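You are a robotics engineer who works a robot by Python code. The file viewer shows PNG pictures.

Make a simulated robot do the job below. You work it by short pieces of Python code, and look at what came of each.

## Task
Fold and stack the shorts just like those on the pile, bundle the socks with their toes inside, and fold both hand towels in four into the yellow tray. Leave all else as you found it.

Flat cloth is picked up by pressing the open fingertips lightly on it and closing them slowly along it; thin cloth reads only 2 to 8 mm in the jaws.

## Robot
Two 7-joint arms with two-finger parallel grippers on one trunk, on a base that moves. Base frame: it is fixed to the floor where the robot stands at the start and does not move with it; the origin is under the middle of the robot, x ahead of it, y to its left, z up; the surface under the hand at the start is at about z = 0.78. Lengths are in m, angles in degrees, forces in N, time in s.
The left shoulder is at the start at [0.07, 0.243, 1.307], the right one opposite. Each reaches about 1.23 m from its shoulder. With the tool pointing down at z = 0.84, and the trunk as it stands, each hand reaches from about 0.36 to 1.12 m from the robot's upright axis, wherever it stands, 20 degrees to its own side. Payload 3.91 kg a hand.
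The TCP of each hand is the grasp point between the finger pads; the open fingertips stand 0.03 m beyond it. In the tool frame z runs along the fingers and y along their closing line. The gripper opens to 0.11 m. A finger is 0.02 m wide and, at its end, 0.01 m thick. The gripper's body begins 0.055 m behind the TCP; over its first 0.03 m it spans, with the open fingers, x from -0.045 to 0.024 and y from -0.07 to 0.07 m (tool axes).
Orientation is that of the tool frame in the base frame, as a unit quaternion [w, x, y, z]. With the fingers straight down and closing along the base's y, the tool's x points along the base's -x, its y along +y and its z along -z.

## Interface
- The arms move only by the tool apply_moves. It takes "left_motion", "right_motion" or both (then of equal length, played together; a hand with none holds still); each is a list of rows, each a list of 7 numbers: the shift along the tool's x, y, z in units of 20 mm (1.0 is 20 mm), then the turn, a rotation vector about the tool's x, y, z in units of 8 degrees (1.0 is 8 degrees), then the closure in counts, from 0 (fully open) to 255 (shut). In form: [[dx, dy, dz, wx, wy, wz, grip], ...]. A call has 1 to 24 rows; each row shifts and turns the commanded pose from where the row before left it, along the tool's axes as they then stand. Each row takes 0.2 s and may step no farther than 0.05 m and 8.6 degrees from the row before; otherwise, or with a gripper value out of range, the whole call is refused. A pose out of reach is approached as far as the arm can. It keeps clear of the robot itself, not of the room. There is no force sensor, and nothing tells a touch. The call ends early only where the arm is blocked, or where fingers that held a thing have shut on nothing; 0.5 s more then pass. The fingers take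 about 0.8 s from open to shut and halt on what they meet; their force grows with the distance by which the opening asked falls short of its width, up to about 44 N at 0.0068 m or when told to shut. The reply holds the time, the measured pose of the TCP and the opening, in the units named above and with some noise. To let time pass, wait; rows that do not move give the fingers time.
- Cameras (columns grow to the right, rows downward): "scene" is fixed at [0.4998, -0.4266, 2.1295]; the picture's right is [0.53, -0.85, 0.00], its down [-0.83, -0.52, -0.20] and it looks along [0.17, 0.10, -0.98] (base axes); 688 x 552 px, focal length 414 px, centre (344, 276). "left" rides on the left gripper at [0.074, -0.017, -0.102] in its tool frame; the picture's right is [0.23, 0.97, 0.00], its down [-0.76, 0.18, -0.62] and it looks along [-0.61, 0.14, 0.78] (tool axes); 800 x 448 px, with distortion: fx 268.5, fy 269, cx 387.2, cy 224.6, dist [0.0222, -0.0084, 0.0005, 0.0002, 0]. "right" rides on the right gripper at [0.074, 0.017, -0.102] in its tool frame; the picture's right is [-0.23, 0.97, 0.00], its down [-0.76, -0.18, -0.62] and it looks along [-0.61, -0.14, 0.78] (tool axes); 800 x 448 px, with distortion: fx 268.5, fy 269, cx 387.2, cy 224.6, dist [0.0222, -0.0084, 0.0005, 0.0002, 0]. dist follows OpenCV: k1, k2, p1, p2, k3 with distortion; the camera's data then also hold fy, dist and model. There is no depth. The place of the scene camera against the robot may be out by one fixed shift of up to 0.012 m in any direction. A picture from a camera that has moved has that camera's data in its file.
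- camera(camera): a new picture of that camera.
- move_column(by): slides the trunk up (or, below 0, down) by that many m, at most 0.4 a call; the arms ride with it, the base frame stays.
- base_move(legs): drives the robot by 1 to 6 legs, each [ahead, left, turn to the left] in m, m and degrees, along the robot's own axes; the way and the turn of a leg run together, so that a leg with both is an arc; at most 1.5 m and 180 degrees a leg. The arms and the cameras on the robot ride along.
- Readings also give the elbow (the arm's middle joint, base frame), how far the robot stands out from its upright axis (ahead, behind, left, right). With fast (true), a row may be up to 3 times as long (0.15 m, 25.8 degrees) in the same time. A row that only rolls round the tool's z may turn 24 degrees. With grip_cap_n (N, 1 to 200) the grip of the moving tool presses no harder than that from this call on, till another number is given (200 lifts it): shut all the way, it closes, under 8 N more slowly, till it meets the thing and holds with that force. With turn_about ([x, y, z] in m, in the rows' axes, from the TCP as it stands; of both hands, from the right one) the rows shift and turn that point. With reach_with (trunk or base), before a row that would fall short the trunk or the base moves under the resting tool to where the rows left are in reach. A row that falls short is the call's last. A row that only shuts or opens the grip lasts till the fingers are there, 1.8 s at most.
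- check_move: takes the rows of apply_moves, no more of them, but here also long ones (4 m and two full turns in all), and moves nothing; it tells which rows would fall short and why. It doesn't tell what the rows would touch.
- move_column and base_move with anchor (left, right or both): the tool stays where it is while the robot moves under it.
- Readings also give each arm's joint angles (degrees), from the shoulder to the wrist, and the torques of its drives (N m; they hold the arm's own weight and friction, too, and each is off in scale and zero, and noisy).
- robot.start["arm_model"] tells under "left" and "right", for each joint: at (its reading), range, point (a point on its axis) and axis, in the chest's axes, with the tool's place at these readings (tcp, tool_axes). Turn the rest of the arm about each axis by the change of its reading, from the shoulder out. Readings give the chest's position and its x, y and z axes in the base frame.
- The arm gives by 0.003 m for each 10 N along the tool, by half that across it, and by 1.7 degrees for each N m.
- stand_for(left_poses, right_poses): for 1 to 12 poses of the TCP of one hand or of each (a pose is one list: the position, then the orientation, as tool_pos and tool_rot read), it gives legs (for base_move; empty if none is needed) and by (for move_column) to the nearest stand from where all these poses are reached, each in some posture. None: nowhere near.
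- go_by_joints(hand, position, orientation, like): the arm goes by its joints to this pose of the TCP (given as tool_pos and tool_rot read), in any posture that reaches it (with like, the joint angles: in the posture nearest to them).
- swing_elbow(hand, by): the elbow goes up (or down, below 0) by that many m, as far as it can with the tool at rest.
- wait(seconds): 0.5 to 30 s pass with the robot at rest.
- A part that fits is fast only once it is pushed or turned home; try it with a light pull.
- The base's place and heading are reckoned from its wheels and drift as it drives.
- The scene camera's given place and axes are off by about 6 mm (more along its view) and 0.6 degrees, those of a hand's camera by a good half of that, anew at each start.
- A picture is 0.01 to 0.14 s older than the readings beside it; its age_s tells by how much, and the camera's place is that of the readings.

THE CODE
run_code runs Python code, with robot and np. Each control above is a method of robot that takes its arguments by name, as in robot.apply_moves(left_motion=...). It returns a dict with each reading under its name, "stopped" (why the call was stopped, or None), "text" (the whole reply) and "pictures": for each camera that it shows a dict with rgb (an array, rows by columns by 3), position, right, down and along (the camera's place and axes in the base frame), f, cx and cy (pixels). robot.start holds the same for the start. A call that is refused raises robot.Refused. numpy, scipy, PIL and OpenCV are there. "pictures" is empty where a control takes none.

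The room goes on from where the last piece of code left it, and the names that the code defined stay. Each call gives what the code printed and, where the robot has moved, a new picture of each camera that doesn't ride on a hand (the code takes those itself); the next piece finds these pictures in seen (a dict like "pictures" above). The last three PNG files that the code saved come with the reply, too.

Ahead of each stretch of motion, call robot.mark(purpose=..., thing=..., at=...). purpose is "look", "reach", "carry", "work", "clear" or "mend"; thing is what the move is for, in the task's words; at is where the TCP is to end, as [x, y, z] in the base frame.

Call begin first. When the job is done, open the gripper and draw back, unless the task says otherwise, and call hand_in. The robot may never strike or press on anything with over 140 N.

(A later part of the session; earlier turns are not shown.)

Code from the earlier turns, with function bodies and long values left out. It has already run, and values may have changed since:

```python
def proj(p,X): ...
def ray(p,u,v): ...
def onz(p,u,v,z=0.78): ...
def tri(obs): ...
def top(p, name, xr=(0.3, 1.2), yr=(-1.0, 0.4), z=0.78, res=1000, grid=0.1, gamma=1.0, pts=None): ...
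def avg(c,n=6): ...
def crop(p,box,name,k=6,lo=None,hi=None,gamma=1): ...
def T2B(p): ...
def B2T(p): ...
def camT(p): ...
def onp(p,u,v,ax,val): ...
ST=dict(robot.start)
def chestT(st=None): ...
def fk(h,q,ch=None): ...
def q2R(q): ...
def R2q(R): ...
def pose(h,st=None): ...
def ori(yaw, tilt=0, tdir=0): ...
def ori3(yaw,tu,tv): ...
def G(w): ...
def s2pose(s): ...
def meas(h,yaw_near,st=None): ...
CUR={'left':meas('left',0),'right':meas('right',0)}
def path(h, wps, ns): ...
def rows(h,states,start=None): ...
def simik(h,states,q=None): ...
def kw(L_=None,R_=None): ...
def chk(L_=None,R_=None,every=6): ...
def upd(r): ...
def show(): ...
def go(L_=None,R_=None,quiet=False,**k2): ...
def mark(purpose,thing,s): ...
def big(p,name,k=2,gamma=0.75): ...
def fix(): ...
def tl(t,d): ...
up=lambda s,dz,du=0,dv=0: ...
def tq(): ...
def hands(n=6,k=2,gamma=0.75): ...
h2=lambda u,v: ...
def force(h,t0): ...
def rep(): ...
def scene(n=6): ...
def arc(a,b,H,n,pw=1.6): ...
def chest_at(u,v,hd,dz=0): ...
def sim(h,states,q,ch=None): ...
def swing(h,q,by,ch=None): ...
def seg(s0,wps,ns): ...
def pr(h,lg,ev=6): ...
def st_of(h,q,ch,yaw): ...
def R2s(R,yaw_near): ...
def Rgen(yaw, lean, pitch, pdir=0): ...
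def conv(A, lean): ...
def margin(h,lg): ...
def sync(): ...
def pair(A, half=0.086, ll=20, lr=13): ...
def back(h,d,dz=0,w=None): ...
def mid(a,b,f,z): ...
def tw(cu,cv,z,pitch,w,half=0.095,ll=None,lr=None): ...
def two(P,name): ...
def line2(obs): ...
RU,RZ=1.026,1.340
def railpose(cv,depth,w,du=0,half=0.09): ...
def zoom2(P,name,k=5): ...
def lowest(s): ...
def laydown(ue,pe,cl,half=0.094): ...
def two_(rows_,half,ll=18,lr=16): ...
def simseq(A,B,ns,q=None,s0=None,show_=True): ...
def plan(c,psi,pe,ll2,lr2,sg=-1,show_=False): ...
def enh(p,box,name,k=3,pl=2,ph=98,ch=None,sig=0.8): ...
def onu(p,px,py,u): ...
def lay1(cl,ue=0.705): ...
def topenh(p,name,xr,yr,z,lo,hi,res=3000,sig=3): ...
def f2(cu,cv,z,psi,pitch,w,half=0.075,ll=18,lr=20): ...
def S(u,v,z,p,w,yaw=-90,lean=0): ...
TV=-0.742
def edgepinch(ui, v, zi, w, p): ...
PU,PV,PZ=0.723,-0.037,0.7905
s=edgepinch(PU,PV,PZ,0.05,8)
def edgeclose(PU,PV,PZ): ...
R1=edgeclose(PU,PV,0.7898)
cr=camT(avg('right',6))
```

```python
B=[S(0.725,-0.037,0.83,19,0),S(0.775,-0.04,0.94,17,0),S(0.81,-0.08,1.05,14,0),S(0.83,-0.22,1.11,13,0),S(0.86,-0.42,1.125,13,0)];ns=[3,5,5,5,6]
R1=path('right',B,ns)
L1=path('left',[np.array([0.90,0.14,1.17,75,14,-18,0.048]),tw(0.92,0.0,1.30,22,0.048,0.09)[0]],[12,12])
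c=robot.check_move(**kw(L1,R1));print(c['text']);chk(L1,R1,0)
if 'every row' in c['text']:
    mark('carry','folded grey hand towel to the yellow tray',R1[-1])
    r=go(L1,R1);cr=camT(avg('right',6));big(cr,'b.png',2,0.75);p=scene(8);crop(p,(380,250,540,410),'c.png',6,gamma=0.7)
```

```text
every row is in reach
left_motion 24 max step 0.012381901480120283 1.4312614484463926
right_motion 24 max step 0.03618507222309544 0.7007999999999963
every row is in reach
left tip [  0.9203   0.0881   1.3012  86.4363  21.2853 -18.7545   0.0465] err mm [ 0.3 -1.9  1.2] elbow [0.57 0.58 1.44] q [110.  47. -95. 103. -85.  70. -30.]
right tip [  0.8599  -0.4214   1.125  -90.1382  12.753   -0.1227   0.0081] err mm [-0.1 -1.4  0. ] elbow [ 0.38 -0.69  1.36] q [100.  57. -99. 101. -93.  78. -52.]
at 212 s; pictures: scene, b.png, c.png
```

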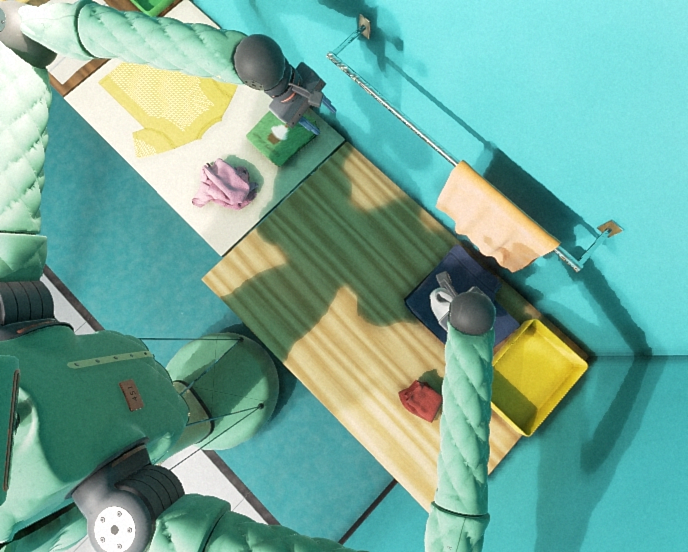

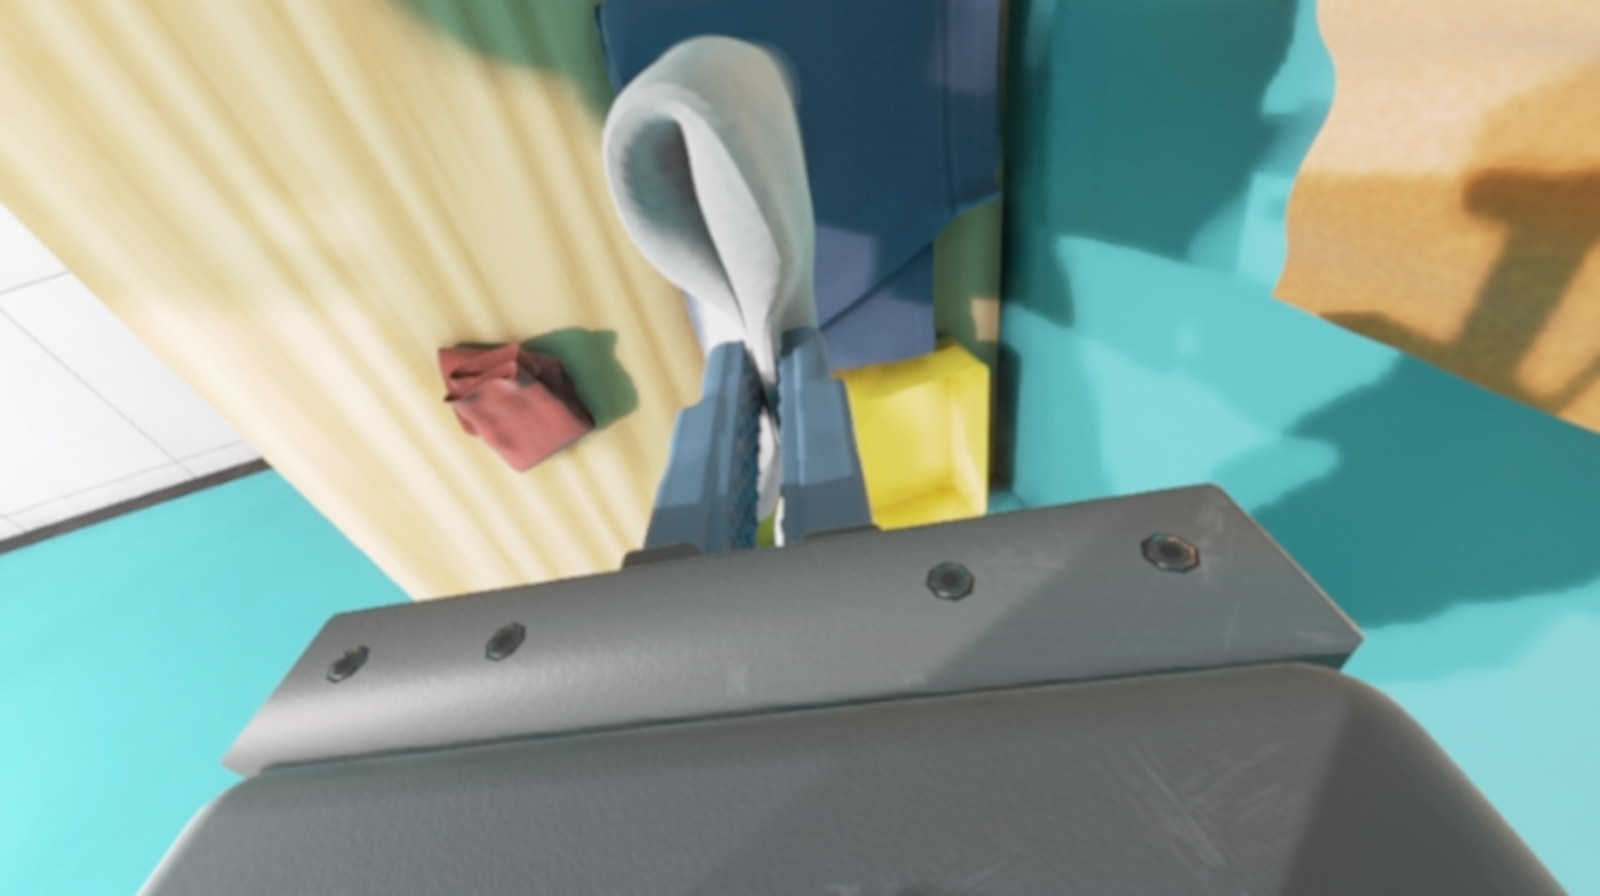

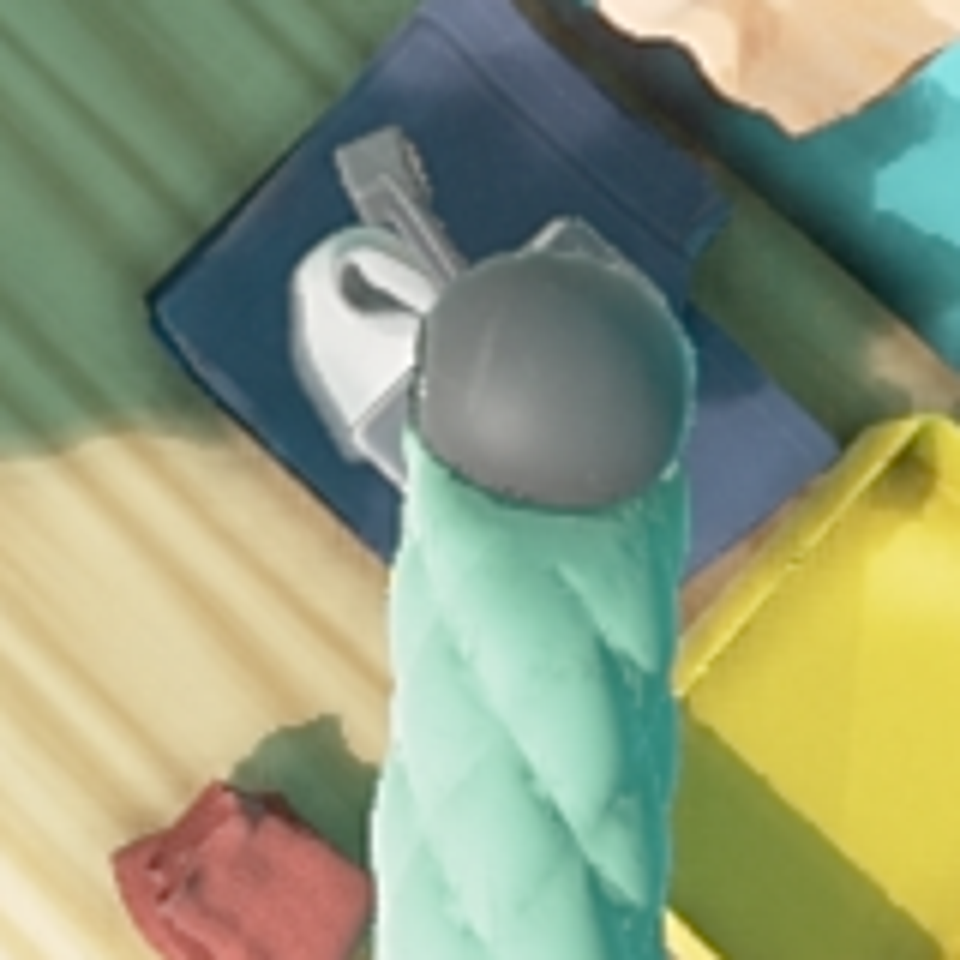

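```python
B=[S(0.90,-0.60,1.125,13,0,-90,-4),S(0.975,-0.725,1.115,14,0,-90,-8),S(1.04,TV,1.09,15,0,-90,-8),S(1.055,TV,1.04,15,0,-90,-8)];ns=[6,6,4,4]
R1=path('right',B,ns)
OV=-0.328
L1=path('left',[tw(0.95,-0.17,1.385,22,0.048,0.09)[0],tw(0.985,OV,1.42,20,0.048,0.09)[0]],[10,10])
c=robot.check_move(**kw(L1,R1));print(c['text']);chk(L1,R1,5)
```

```text
every row is in reach
left_motion 20 max step 0.020809085903051493 0.2990059923958998
right_motion 20 max step 0.03386791864816751 0.8876927001530772
every row is in reach
left 4 [112.  36. -94.  95. -84.  72. -27.] [0.62 0.5  1.47] 0.0
left 9 [113.  27. -93.  86. -82.  73. -26.] [0.64 0.42 1.49] 0.0
left 14 [113.  18. -93.  76. -81.  74. -27.] [0.66 0.34 1.51] 0.0
left 19 [113.   8. -92.  64. -79.  76. -30.] [0.66 0.25 1.51] 0.0
right 4 [ 100.   60. -100.   87.  -93.   77.  -68.] [ 0.36 -0.7   1.35] 0.0
right 9 [  98.   56. -100.   68.  -93.   75.  -82.] [ 0.4  -0.68  1.35] 0.0
right 14 [ 94.  44. -99.  44. -90.  72. -94.] [ 0.48 -0.62  1.33] 0.0
right 19 [ 89.  39. -98.  34. -88.  68. -99.] [ 0.52 -0.58  1.29] 0.0
at 212 s; pictures: scene
```

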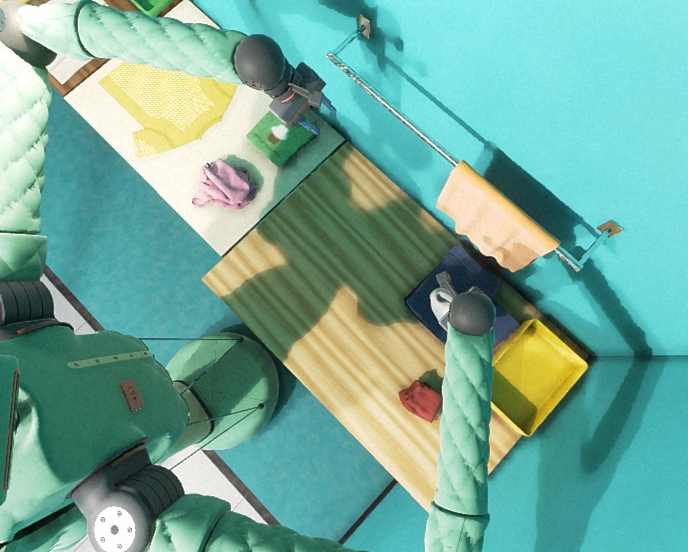

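```python
B=[S(0.90,-0.60,1.125,13,0),S(0.975,-0.725,1.115,14,0),S(1.04,TV,1.09,16,0),S(1.055,TV,1.04,16,0)];ns=[6,6,4,4]
R1=path('right',B,ns)
c=robot.check_move(**kw(L1,R1));print(c['text'])
if 'every row' in c['text']:
    mark('carry','folded grey hand towel to the yellow tray',R1[-1])
    r=go(L1,R1);cs=hands(6);p=scene(8);crop(p,(470,290,630,450),'c.png',6,gamma=0.9)
```

```text
every row is in reach
left tip [  0.9869  -0.2394   1.4212  86.741   19.3409 -18.6661   0.0465] err mm [ 1.9 -1.4  1.2] elbow [0.66 0.26 1.52] q [113.  10. -92.  67. -80.  76. -29.]
right tip [  1.0549  -0.7425   1.0384 -90.1733  15.7432   0.2692   0.0081] err mm [-0.1 -0.5 -1.6] elbow [ 0.5  -0.6   1.29] q [  89.   41.  -94.   35.  -83.   70. -103.]
at 218 s; pictures: scene, a.png, b.png, c.png
```

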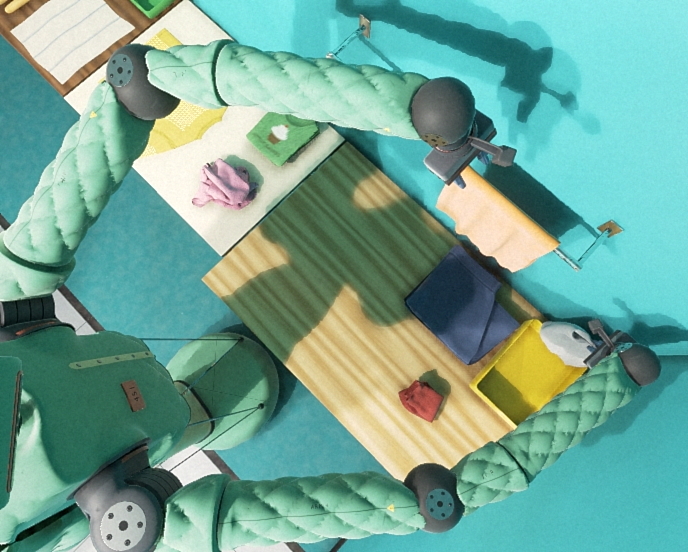

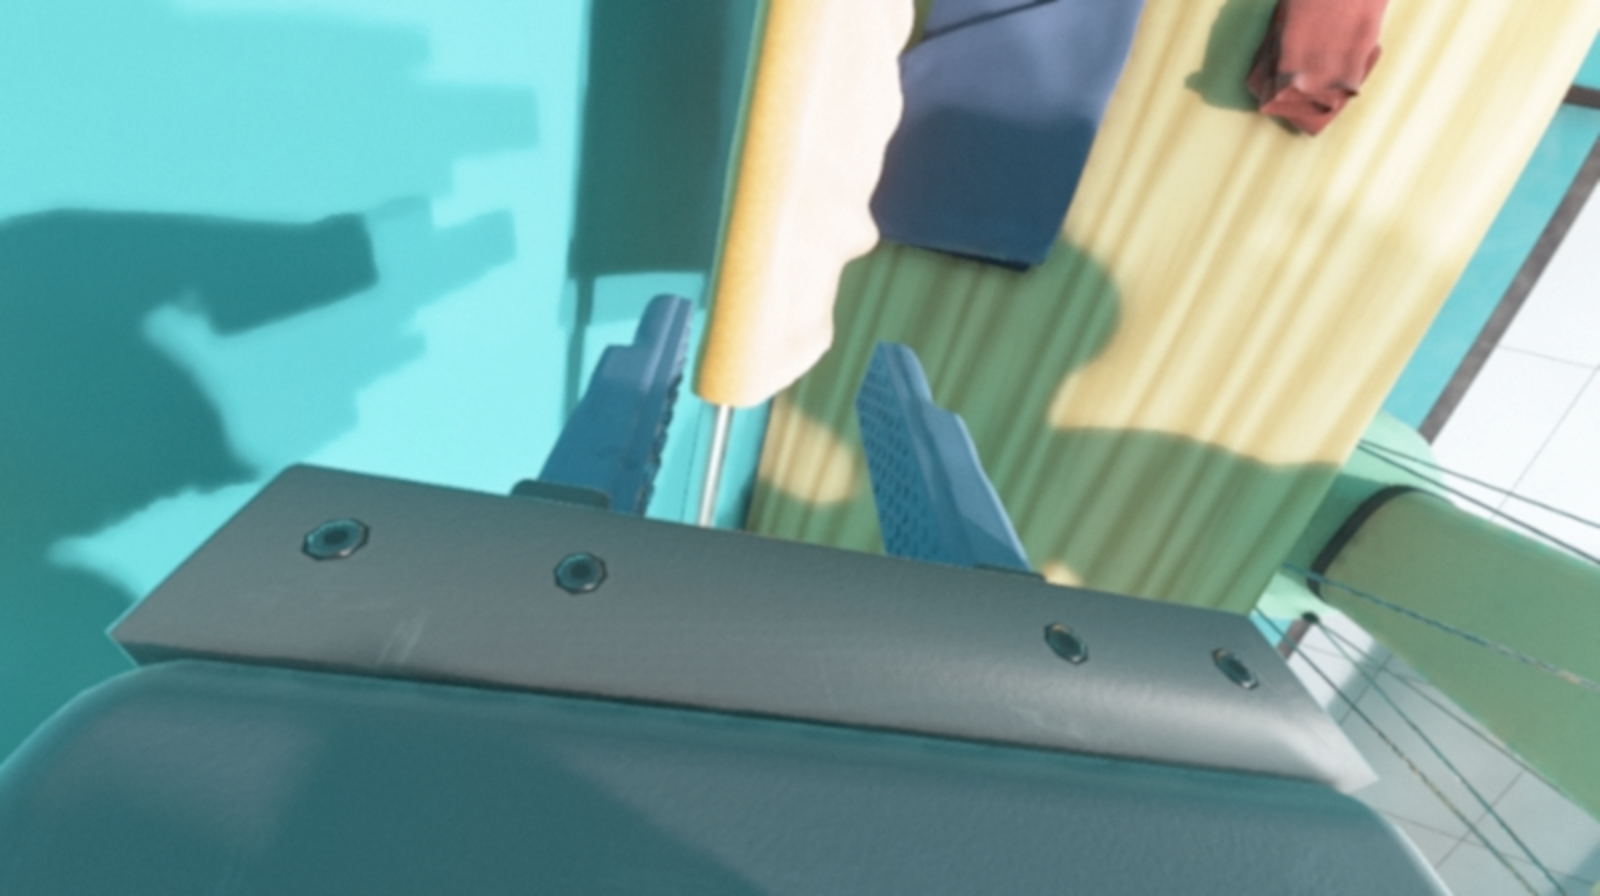

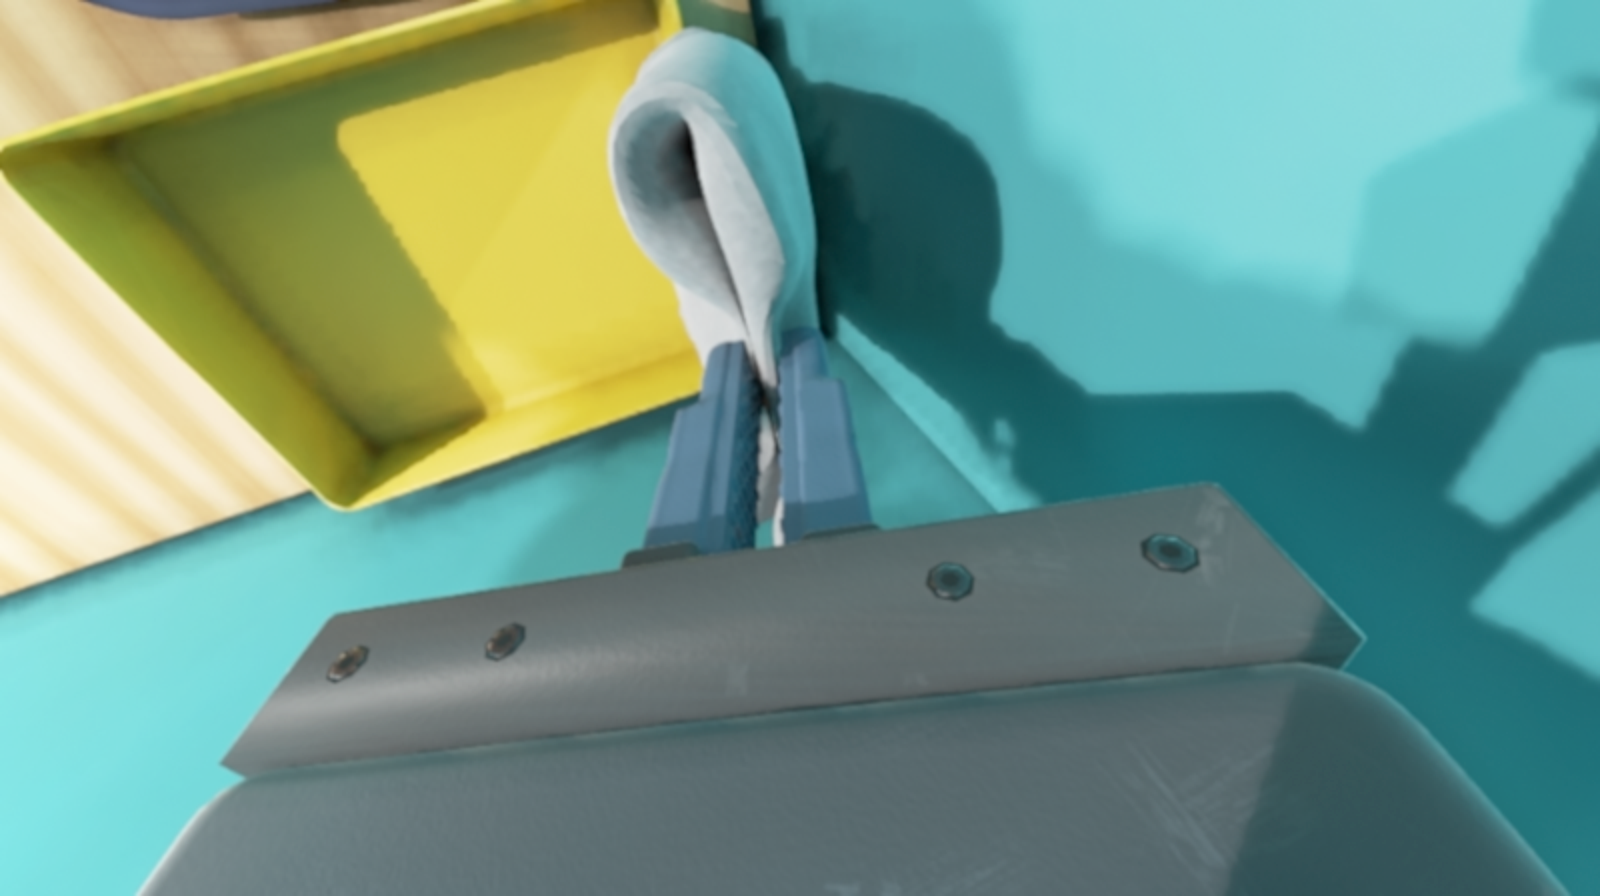

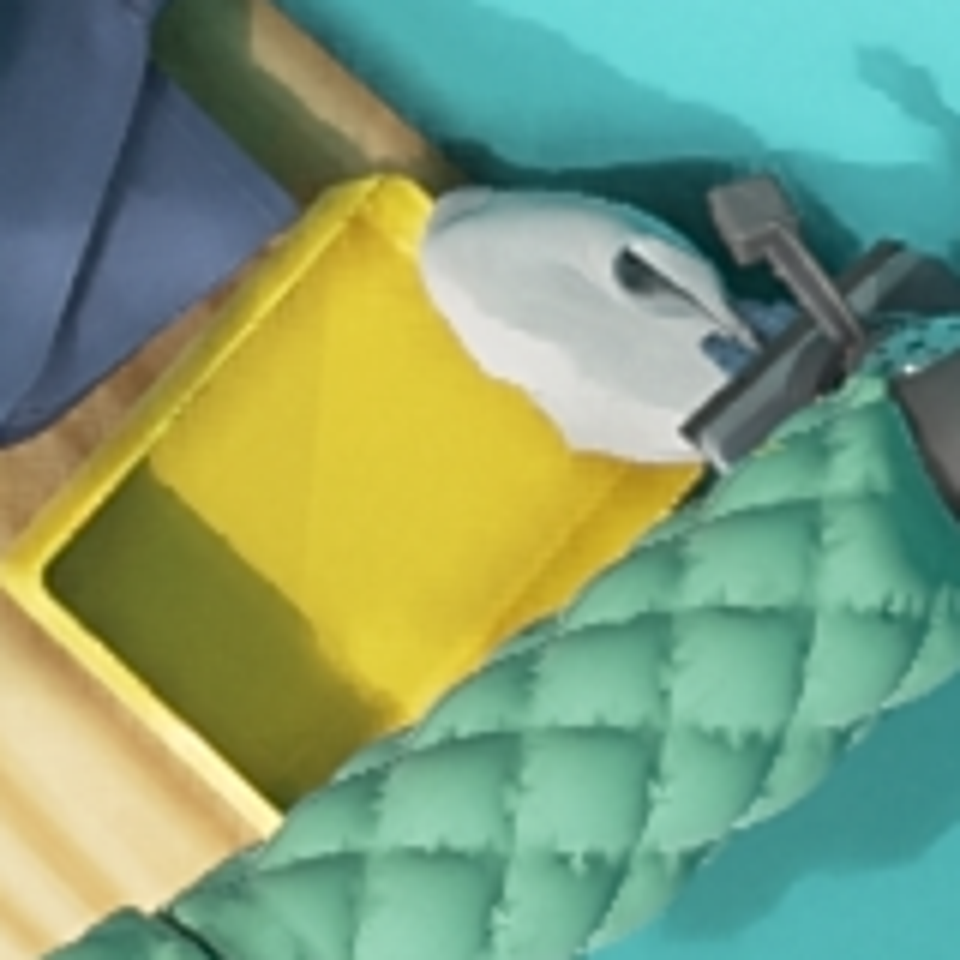

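```python
cr=cs['right'];cp=lambda q:(470+q[0]/6-.4,290+q[1]/6-.4)
for q in [(440,195),(422,255),(490,378),(530,390),(575,450)]:
    print(q,[onz(p,*cp(q),z).round(3).tolist() for z in (0.82,0.84,0.86)])
print('rim near-right',tri([(cr,*h2(342,508)),]+[(p,530,434)]))
print('rim near-left',tri([(cr,*h2(2,155)),(p,*cp((45,578)))]))
print('floor corners',[onz(cr,*h2(*q),0.786).round(3).tolist() for q in [(110,145),(375,450),(660,25),(690,345)]])
print('rim',[onz(cr,*h2(*q),0.86).round(3).tolist() for q in [(2,158),(342,508),(700,398),(680,10),(400,28)]])
print('towel right-bottom',tri([(cr,*h2(680,295)),(p,*cp((575,450)))]))
print('orange left edge',onz(cs['left'],*h2(722,403),1.351))
```

```text
(440, 195) [[1.101, -0.674, 0.82], [1.093, -0.669, 0.84], [1.085, -0.663, 0.86]]
(422, 255) [[1.07, -0.687, 0.82], [1.062, -0.681, 0.84], [1.055, -0.676, 0.86]]
(490, 378) [[1.045, -0.752, 0.82], [1.038, -0.746, 0.84], [1.031, -0.739, 0.86]]
(530, 390) [[1.054, -0.771, 0.82], [1.047, -0.764, 0.84], [1.04, -0.757, 0.86]]
(575, 450) [[1.047, -0.807, 0.82], [1.04, -0.799, 0.84], [1.033, -0.791, 0.86]]
rim near-right (array([ 0.804 , -0.8364,  0.8627]), [0.003013962785337623, 0.003013962785337348])
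rim near-left (array([ 0.8021, -0.6409,  0.855 ]), [0.002990049366678929, 0.00299004936667912])
floor corners [[0.798, -0.64, 0.786], [0.796, -0.838, 0.786], [1.08, -0.656, 0.786], [1.034, -0.841, 0.786]]
rim [[0.806, -0.64, 0.86], [0.803, -0.834, 0.86], [1.028, -0.845, 0.86], [1.082, -0.656, 0.86], [0.968, -0.637, 0.86]]
towel right-bottom (array([ 1.0381, -0.7898,  0.8441]), [0.007262038990634671, 0.007262038990634791])
orange left edge [ 1.0237 -0.2042  1.351 ]
at 218 s; pictures: none, as the robot has not moved
```

```python
m=meas('right',-90);Rt=ori3(*m[3:6]);tip=m[:3]
for q in [(712,348),(700,400),(680,410),(660,475),(645,540),(625,560),(825,335),(828,378),(845,382),(870,525)]:
    o,d=ray(cr,*h2(*q));ol=Rt.T@(o-tip);dl=Rt.T@d
    print(q,[(ol+dl*(x-ol[0])/dl[0]).round(4).tolist() for x in (0.01,0.005)])
```

```text
(712, 348) [[0.01, -0.0145, -0.0017], [0.005, -0.017, 0.0086]]
(700, 400) [[0.01, -0.015, -0.0271], [0.005, -0.0176, -0.0188]]
(680, 410) [[0.01, -0.0196, -0.0297], [0.005, -0.0225, -0.0216]]
(660, 475) [[0.01, -0.0205, -0.0523], [0.005, -0.0235, -0.046]]
(645, 540) [[0.01, -0.0203, -0.0695], [0.005, -0.0232, -0.0645]]
(625, 560) [[0.01, -0.0231, -0.0734], [0.005, -0.0263, -0.0687]]
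(825, 335) [[0.01, 0.0162, -0.0079], [0.005, 0.0161, 0.0019]]
(828, 378) [[0.01, 0.0153, -0.0286], [0.005, 0.0151, -0.0204]]
(845, 382) [[0.01, 0.0189, -0.0317], [0.005, 0.0189, -0.0237]]
(870, 525) [[0.01, 0.0184, -0.0743], [0.005, 0.0184, -0.0697]]
at 218 s; pictures: none, as the robot has not moved
```

```python
def traylay(dz=0.0,ue=0.843):
    return [S(1.064,TV,1.008+dz,16,0),S(1.04,TV,0.98+dz,16,0),S(0.98,TV,0.93+dz,16,0),S(0.91,TV,0.868+dz,15,0),S(0.866,TV,0.827+dz,12,0),S(ue,TV,0.808+dz,6,0)],[3,3,5,6,4,3]
B,ns=traylay();R1=path('right',B,ns)
c=robot.check_move(**kw(None,R1));print(c['text'])
if 'every row' in c['text']:
    mark('carry','folded grey hand towel into the yellow tray',R1[-1])
    r=go(None,R1);cr=camT(avg('right',6));big(cr,'b.png',2,0.85);p=scene(8);crop(p,(460,300,620,460),'c.png',6,gamma=0.9)
```

```text
every row is in reach
left tip [  0.9867  -0.2395   1.4217  86.741   19.3409 -18.6661   0.0465] err mm [ 1.7 -1.5  1.7] elbow [0.66 0.26 1.52] q [113.  10. -92.  67. -80.  76. -29.]
right tip [  0.8432  -0.7416   0.8076 -89.9072   5.853    0.1413   0.0081] err mm [ 0.2  0.4 -0.4] elbow [ 0.35 -0.7   1.23] q [  78.   60. -102.   67.  -87.   60.  -89.]
at 223 s; pictures: scene, b.png, c.png
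```

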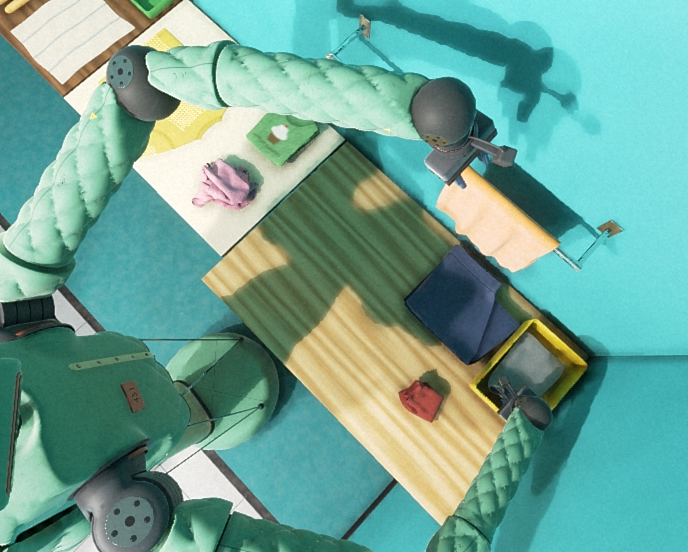

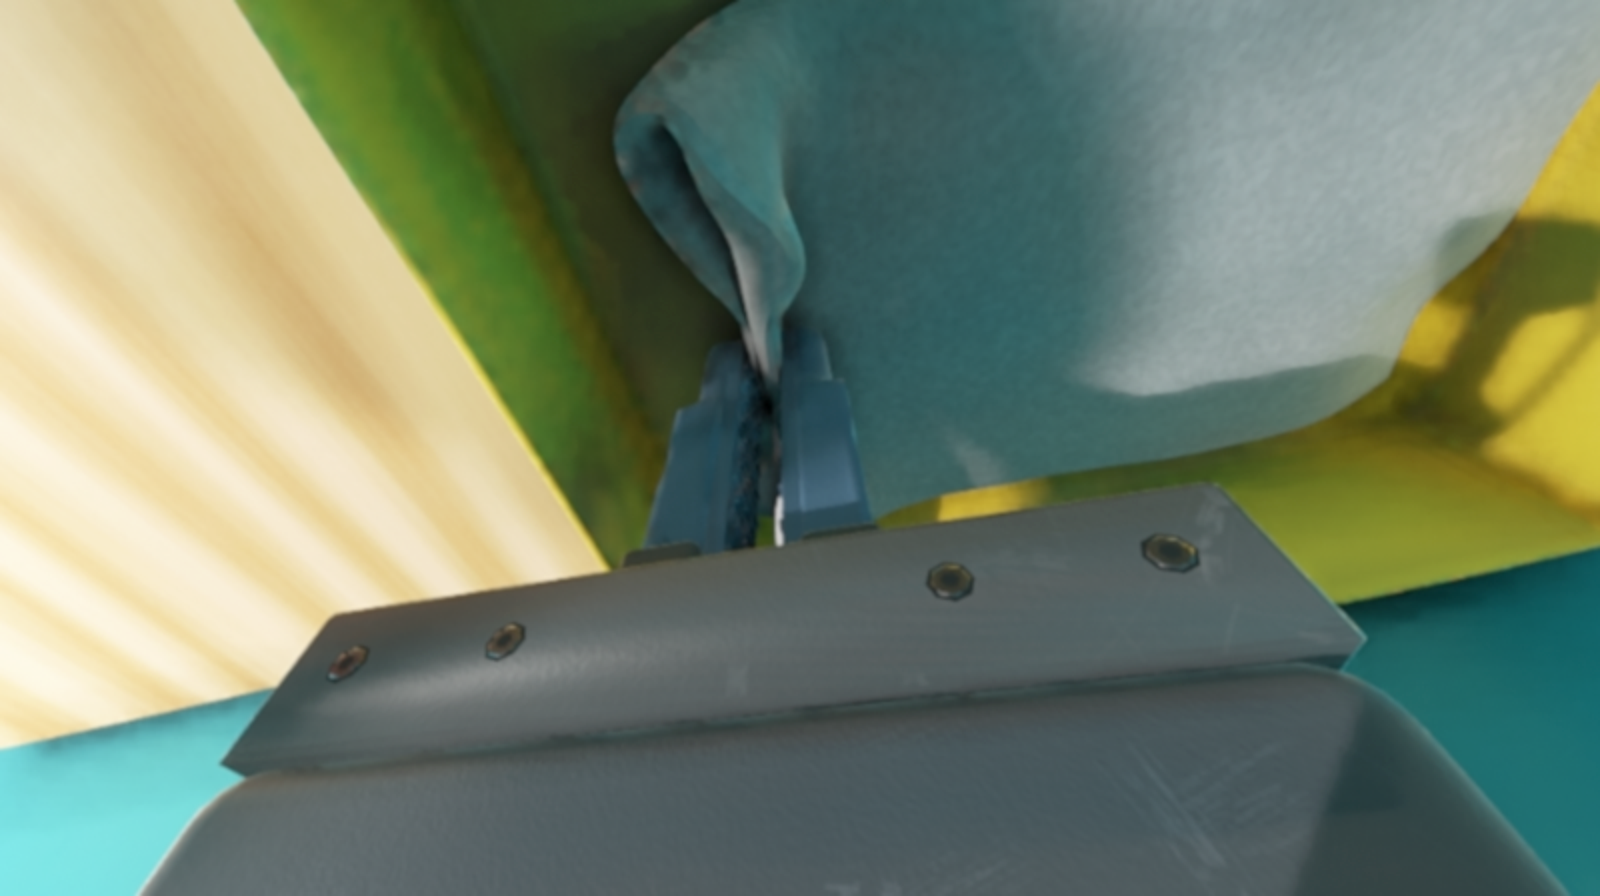

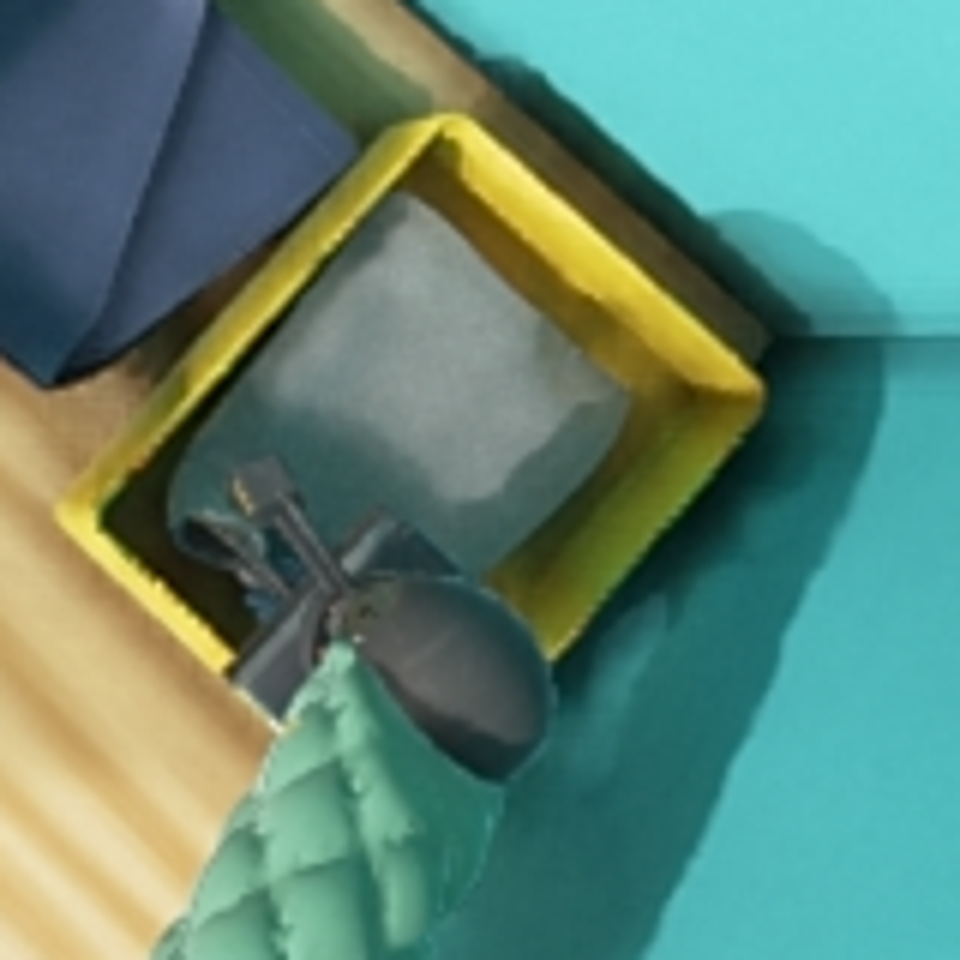

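```python
p=scene(16);cr=camT(avg('right',10));cp=lambda q:(460+q[0]/6-.4,300+q[1]/6-.4)
print(tri([(cr,*h2(1390,375)),(p,*cp((632,398)))]))
# heights of outline points seen by right cam, by matching with scene outline
top(p,'a.png',(0.78,1.11),(-0.87,-0.62),0.80,3000,0.02,0.7,pts=[onz(cr,*h2(*q),0.80) for q in [(1390,375),(1425,305),(1500,235),(1598,85),(1330,418),(1200,452),(1050,478),(900,510)]])
for z in (0.795,0.805,0.815,0.825): print(z,[onz(cr,*h2(*q),z).round(3)[:2].tolist() for q in [(1390,375),(1425,305),(1500,235),(1598,85),(1330,418),(1200,452),(1050,478),(900,510)]])
```

```text
(array([ 1.0524, -0.8163,  0.7945]), [0.0018424457620090991, 0.0018424457620089898])
0.795 [[1.052, -0.814], [1.051, -0.787], [1.064, -0.768], [1.07, -0.729], [1.037, -0.828], [0.991, -0.83], [0.934, -0.826], [0.876, -0.824]]
0.805 [[1.038, -0.804], [1.037, -0.779], [1.049, -0.761], [1.055, -0.725], [1.024, -0.817], [0.981, -0.819], [0.928, -0.815], [0.874, -0.813]]
0.815 [[1.024, -0.794], [1.023, -0.771], [1.035, -0.754], [1.04, -0.721], [1.011, -0.807], [0.971, -0.808], [0.922, -0.804], [0.872, -0.803]]
0.825 [[1.01, -0.784], [1.009, -0.763], [1.02, -0.747], [1.025, -0.717], [0.998, -0.796], [0.961, -0.797], [0.916, -0.793], [0.87, -0.792]]
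at 223 s; pictures: a.png
```

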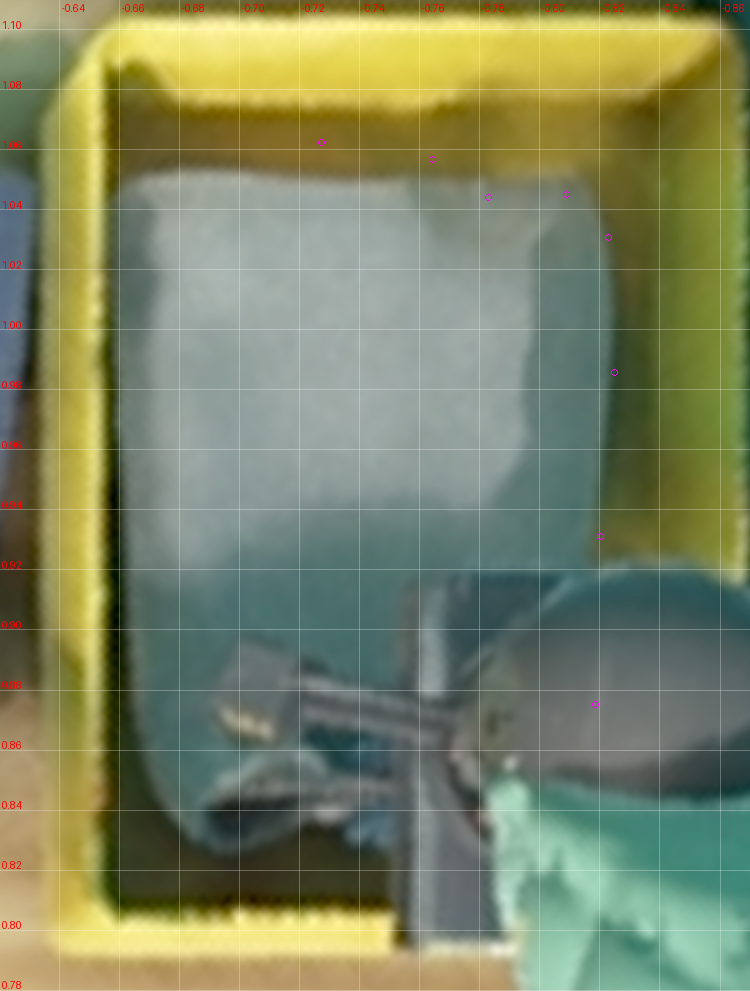

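```python
B=[S(0.838,TV,0.804,0,0.018),S(0.833,TV,0.803,-8,0.027),S(0.836,TV,0.84,-8,0.03),S(0.86,TV+0.03,0.99,2,0.044)];ns=[2,3,3,7]
R1=path('right',B,ns)
c=robot.check_move(**kw(None,R1));print(c['text'])
if 'every row' in c['text']:
    mark('clear','grey hand towel in the yellow tray',R1[-1])
    r=go(None,R1);cr=camT(avg('right',6));big(cr,'b.png',2,0.8);p=scene(8);crop(p,(460,300,620,460),'c.png',6,gamma=0.9)
```

```text
every row is in reach
left tip [  0.9865  -0.2388   1.422   86.741   19.4162 -18.5783   0.0465] err mm [ 1.5 -0.8  2. ] elbow [0.66 0.26 1.52] q [113.  10. -92.  67. -80.  76. -29.]
right tip [  0.8601  -0.7121   0.9901 -89.818    1.7726   0.1923   0.0442] err mm [ 0.1 -0.1  0.1] elbow [ 0.35 -0.71  1.3 ] q [  90.   61. -100.   72.  -87.   78.  -85.]
at 227 s; pictures: scene, b.png, c.png
```

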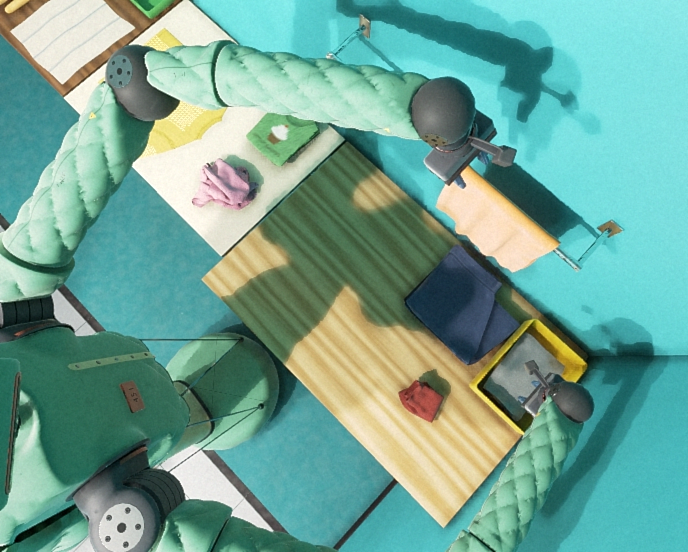

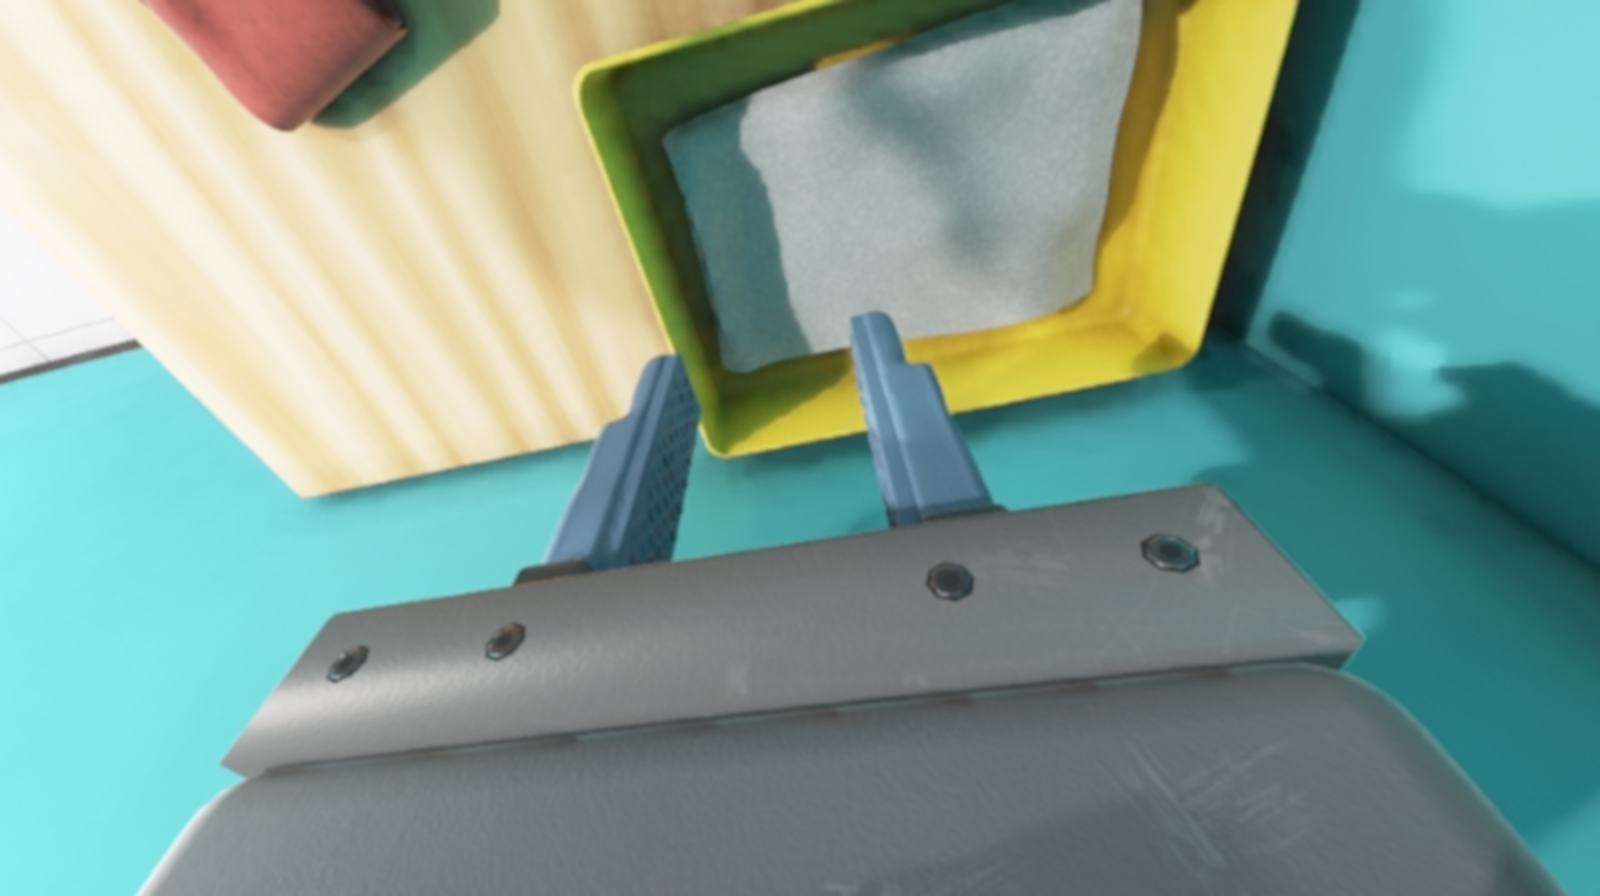

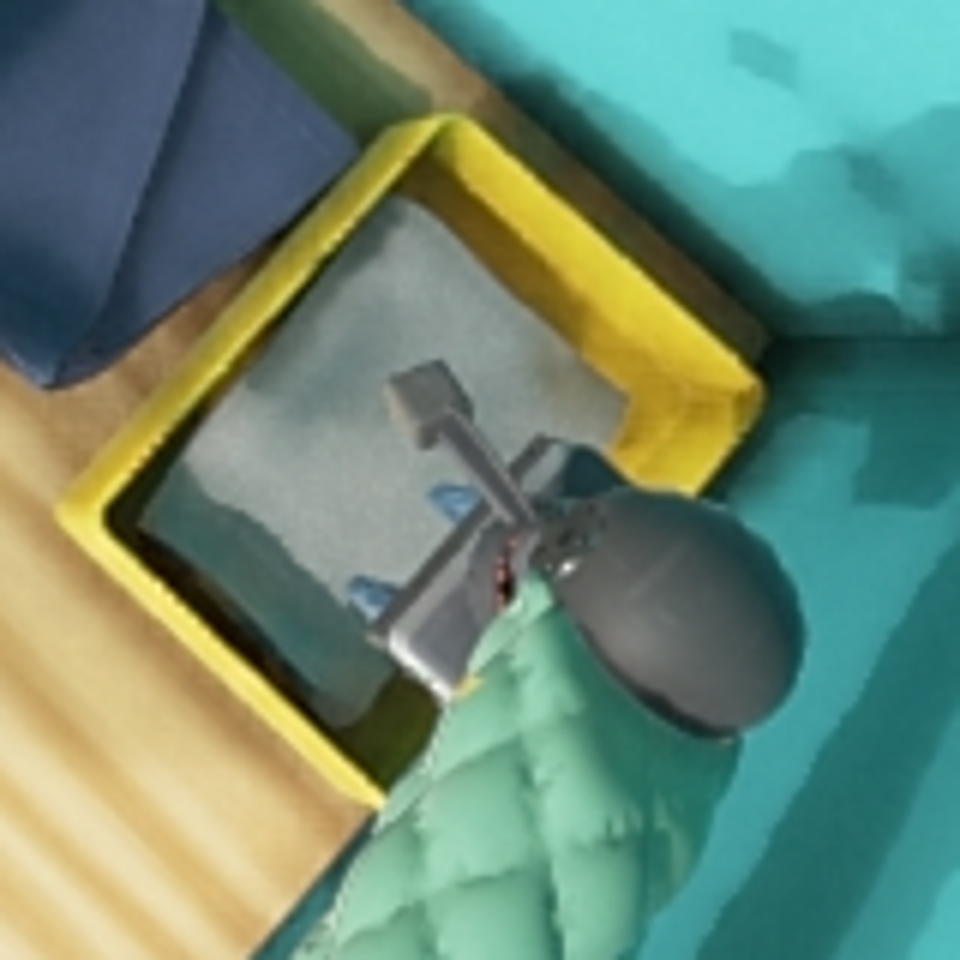

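```python
RP=13
def railpose(cv,depth,w,du=0,half=0.09): 
    return tw(RU+du+depth*np.sin(np.radians(RP)),cv,RZ-depth*np.cos(np.radians(RP)),RP,w,half)
print('orange ends',onz(p,462,160,1.35),onz(p,558,243,1.35))
OV=-0.329
pa,pb=railpose(OV,-0.05,0.048)
B=[S(0.87,-0.60,1.18,12,0.046,-90,6),S(0.93,-0.47,1.37,16,0.048,-89,13),pb];ns=[8,8,7]
R1=path('right',B,ns);L1=path('left',[CUR['left'],pa],[12,11])
chk(L1,R1,6)
ga,gb=railpose(OV,0.012,0.048)
o=simseq([CUR['left'],CUR['left'],pa,ga],B+[gb],ns+[4])
```

```text
orange ends [ 1.0318 -0.1992  1.35  ] [ 1.0307 -0.4486  1.35  ]
left_motion 23 max step 0.006049468111585096 0.9405385149903815
right_motion 23 max step 0.03528208110691039 1.7546957334468316
every row is in reach
left 5 [113.   9. -92.  65. -80.  76. -30.] [0.66 0.25 1.51] 0.0
left 11 [113.   9. -92.  65. -80.  76. -30.] [0.66 0.25 1.51] 0.0
left 17 [111.   8. -92.  62. -78.  77. -31.] [0.67 0.24 1.5 ] 0.0
left 22 [109.   6. -91.  55. -75.  79. -35.] [0.67 0.22 1.48] 0.0
right 5 [ 97.  63. -95.  82. -85.  80. -78.] [ 0.33 -0.72  1.33] 0.0
right 11 [105.  58. -90.  83. -79.  86. -72.] [ 0.37 -0.7   1.39] 0.0
right 17 [108.  48. -87.  74. -75.  89. -71.] [ 0.44 -0.64  1.42] 0.0
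right 22 [107.  38. -87.  60. -73.  91. -74.] [ 0.5  -0.58  1.44] 0.0
   left margin [ 57.  29.  55.  53.  84.  36. 137.] elbow zmin 1.45 vmin 0.22 err 0.000 maxdq 2
       [ 0.98 -0.24  1.42 86.8 ] [113.   9. -92.  65. -80.  76. -30.] [0.66 0.25 1.51] 0.0
       [ 0.98 -0.24  1.42 86.8 ] [113.   9. -92.  65. -80.  76. -30.] [0.66 0.25 1.51] 0.0
       [ 1.01 -0.24  1.39 87.93] [109.   6. -91.  55. -75.  79. -35.] [0.67 0.22 1.48] 0.0
       [ 1.03 -0.24  1.33 87.93] [106.   6. -92.  56. -77.  76. -35.] [0.68 0.22 1.45] 0.0
   right margin [62. 61. 48. 57. 77. 24. 87.] elbow zmin 1.30 vmin -0.72 err 0.000 maxdq 3
       [  0.87  -0.6    1.18 -89.37] [ 99.  63. -94.  84. -84.  82. -75.] [ 0.34 -0.72  1.35] 0.0
       [  0.93  -0.47   1.37 -87.17] [108.  51. -88.  77. -76.  89. -70.] [ 0.42 -0.66  1.42] 0.0
       [  1.01  -0.42   1.39 -88.17] [107.  38. -87.  60. -73.  91. -74.] [ 0.5  -0.58  1.44] 0.0
       [  1.03  -0.42   1.33 -88.17] [104.  39. -88.  61. -74.  87. -74.] [ 0.51 -0.58  1.41] 0.0
at 227 s; pictures: scene
```

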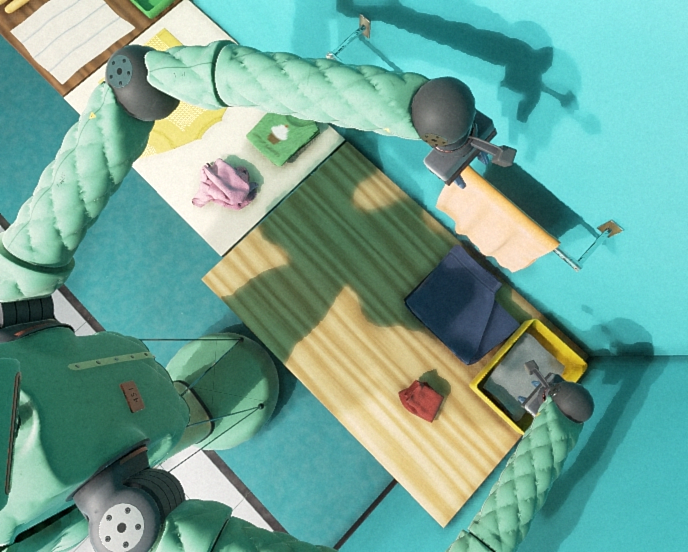

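```python
OV=-0.327
pa,pb=railpose(OV,-0.055,0.048)
B=[S(0.885,-0.59,1.18,12,0.046,-90,6),S(0.935,-0.47,1.385,15,0.048,-90,13),pb];ns=[8,8,7]
R1=path('right',B,ns);L1=path('left',[CUR['left'],pa],[12,11])
c=robot.check_move(**kw(L1,R1));print(c['text'])
if 'every row' in c['text']:
    mark('reach','orange hand towel on the rail',R1[-1])
    r=go(L1,R1);cs=hands(5)
```

```text
every row is in reach
left tip [  1.0158  -0.2367   1.3947  87.786   12.8156 -18.2866   0.0465] err mm [2.2 0.3 1.2] elbow [0.66 0.23 1.49] q [110.   7. -90.  58. -76.  80. -34.]
right tip [  1.0147  -0.417    1.3937 -88.1889  12.6014  16.3194   0.047 ] err mm [1.1 0.  0.1] elbow [ 0.49 -0.58  1.45] q [108.  39. -88.  62. -73.  91. -72.]
at 232 s; pictures: scene, a.png, b.png
```

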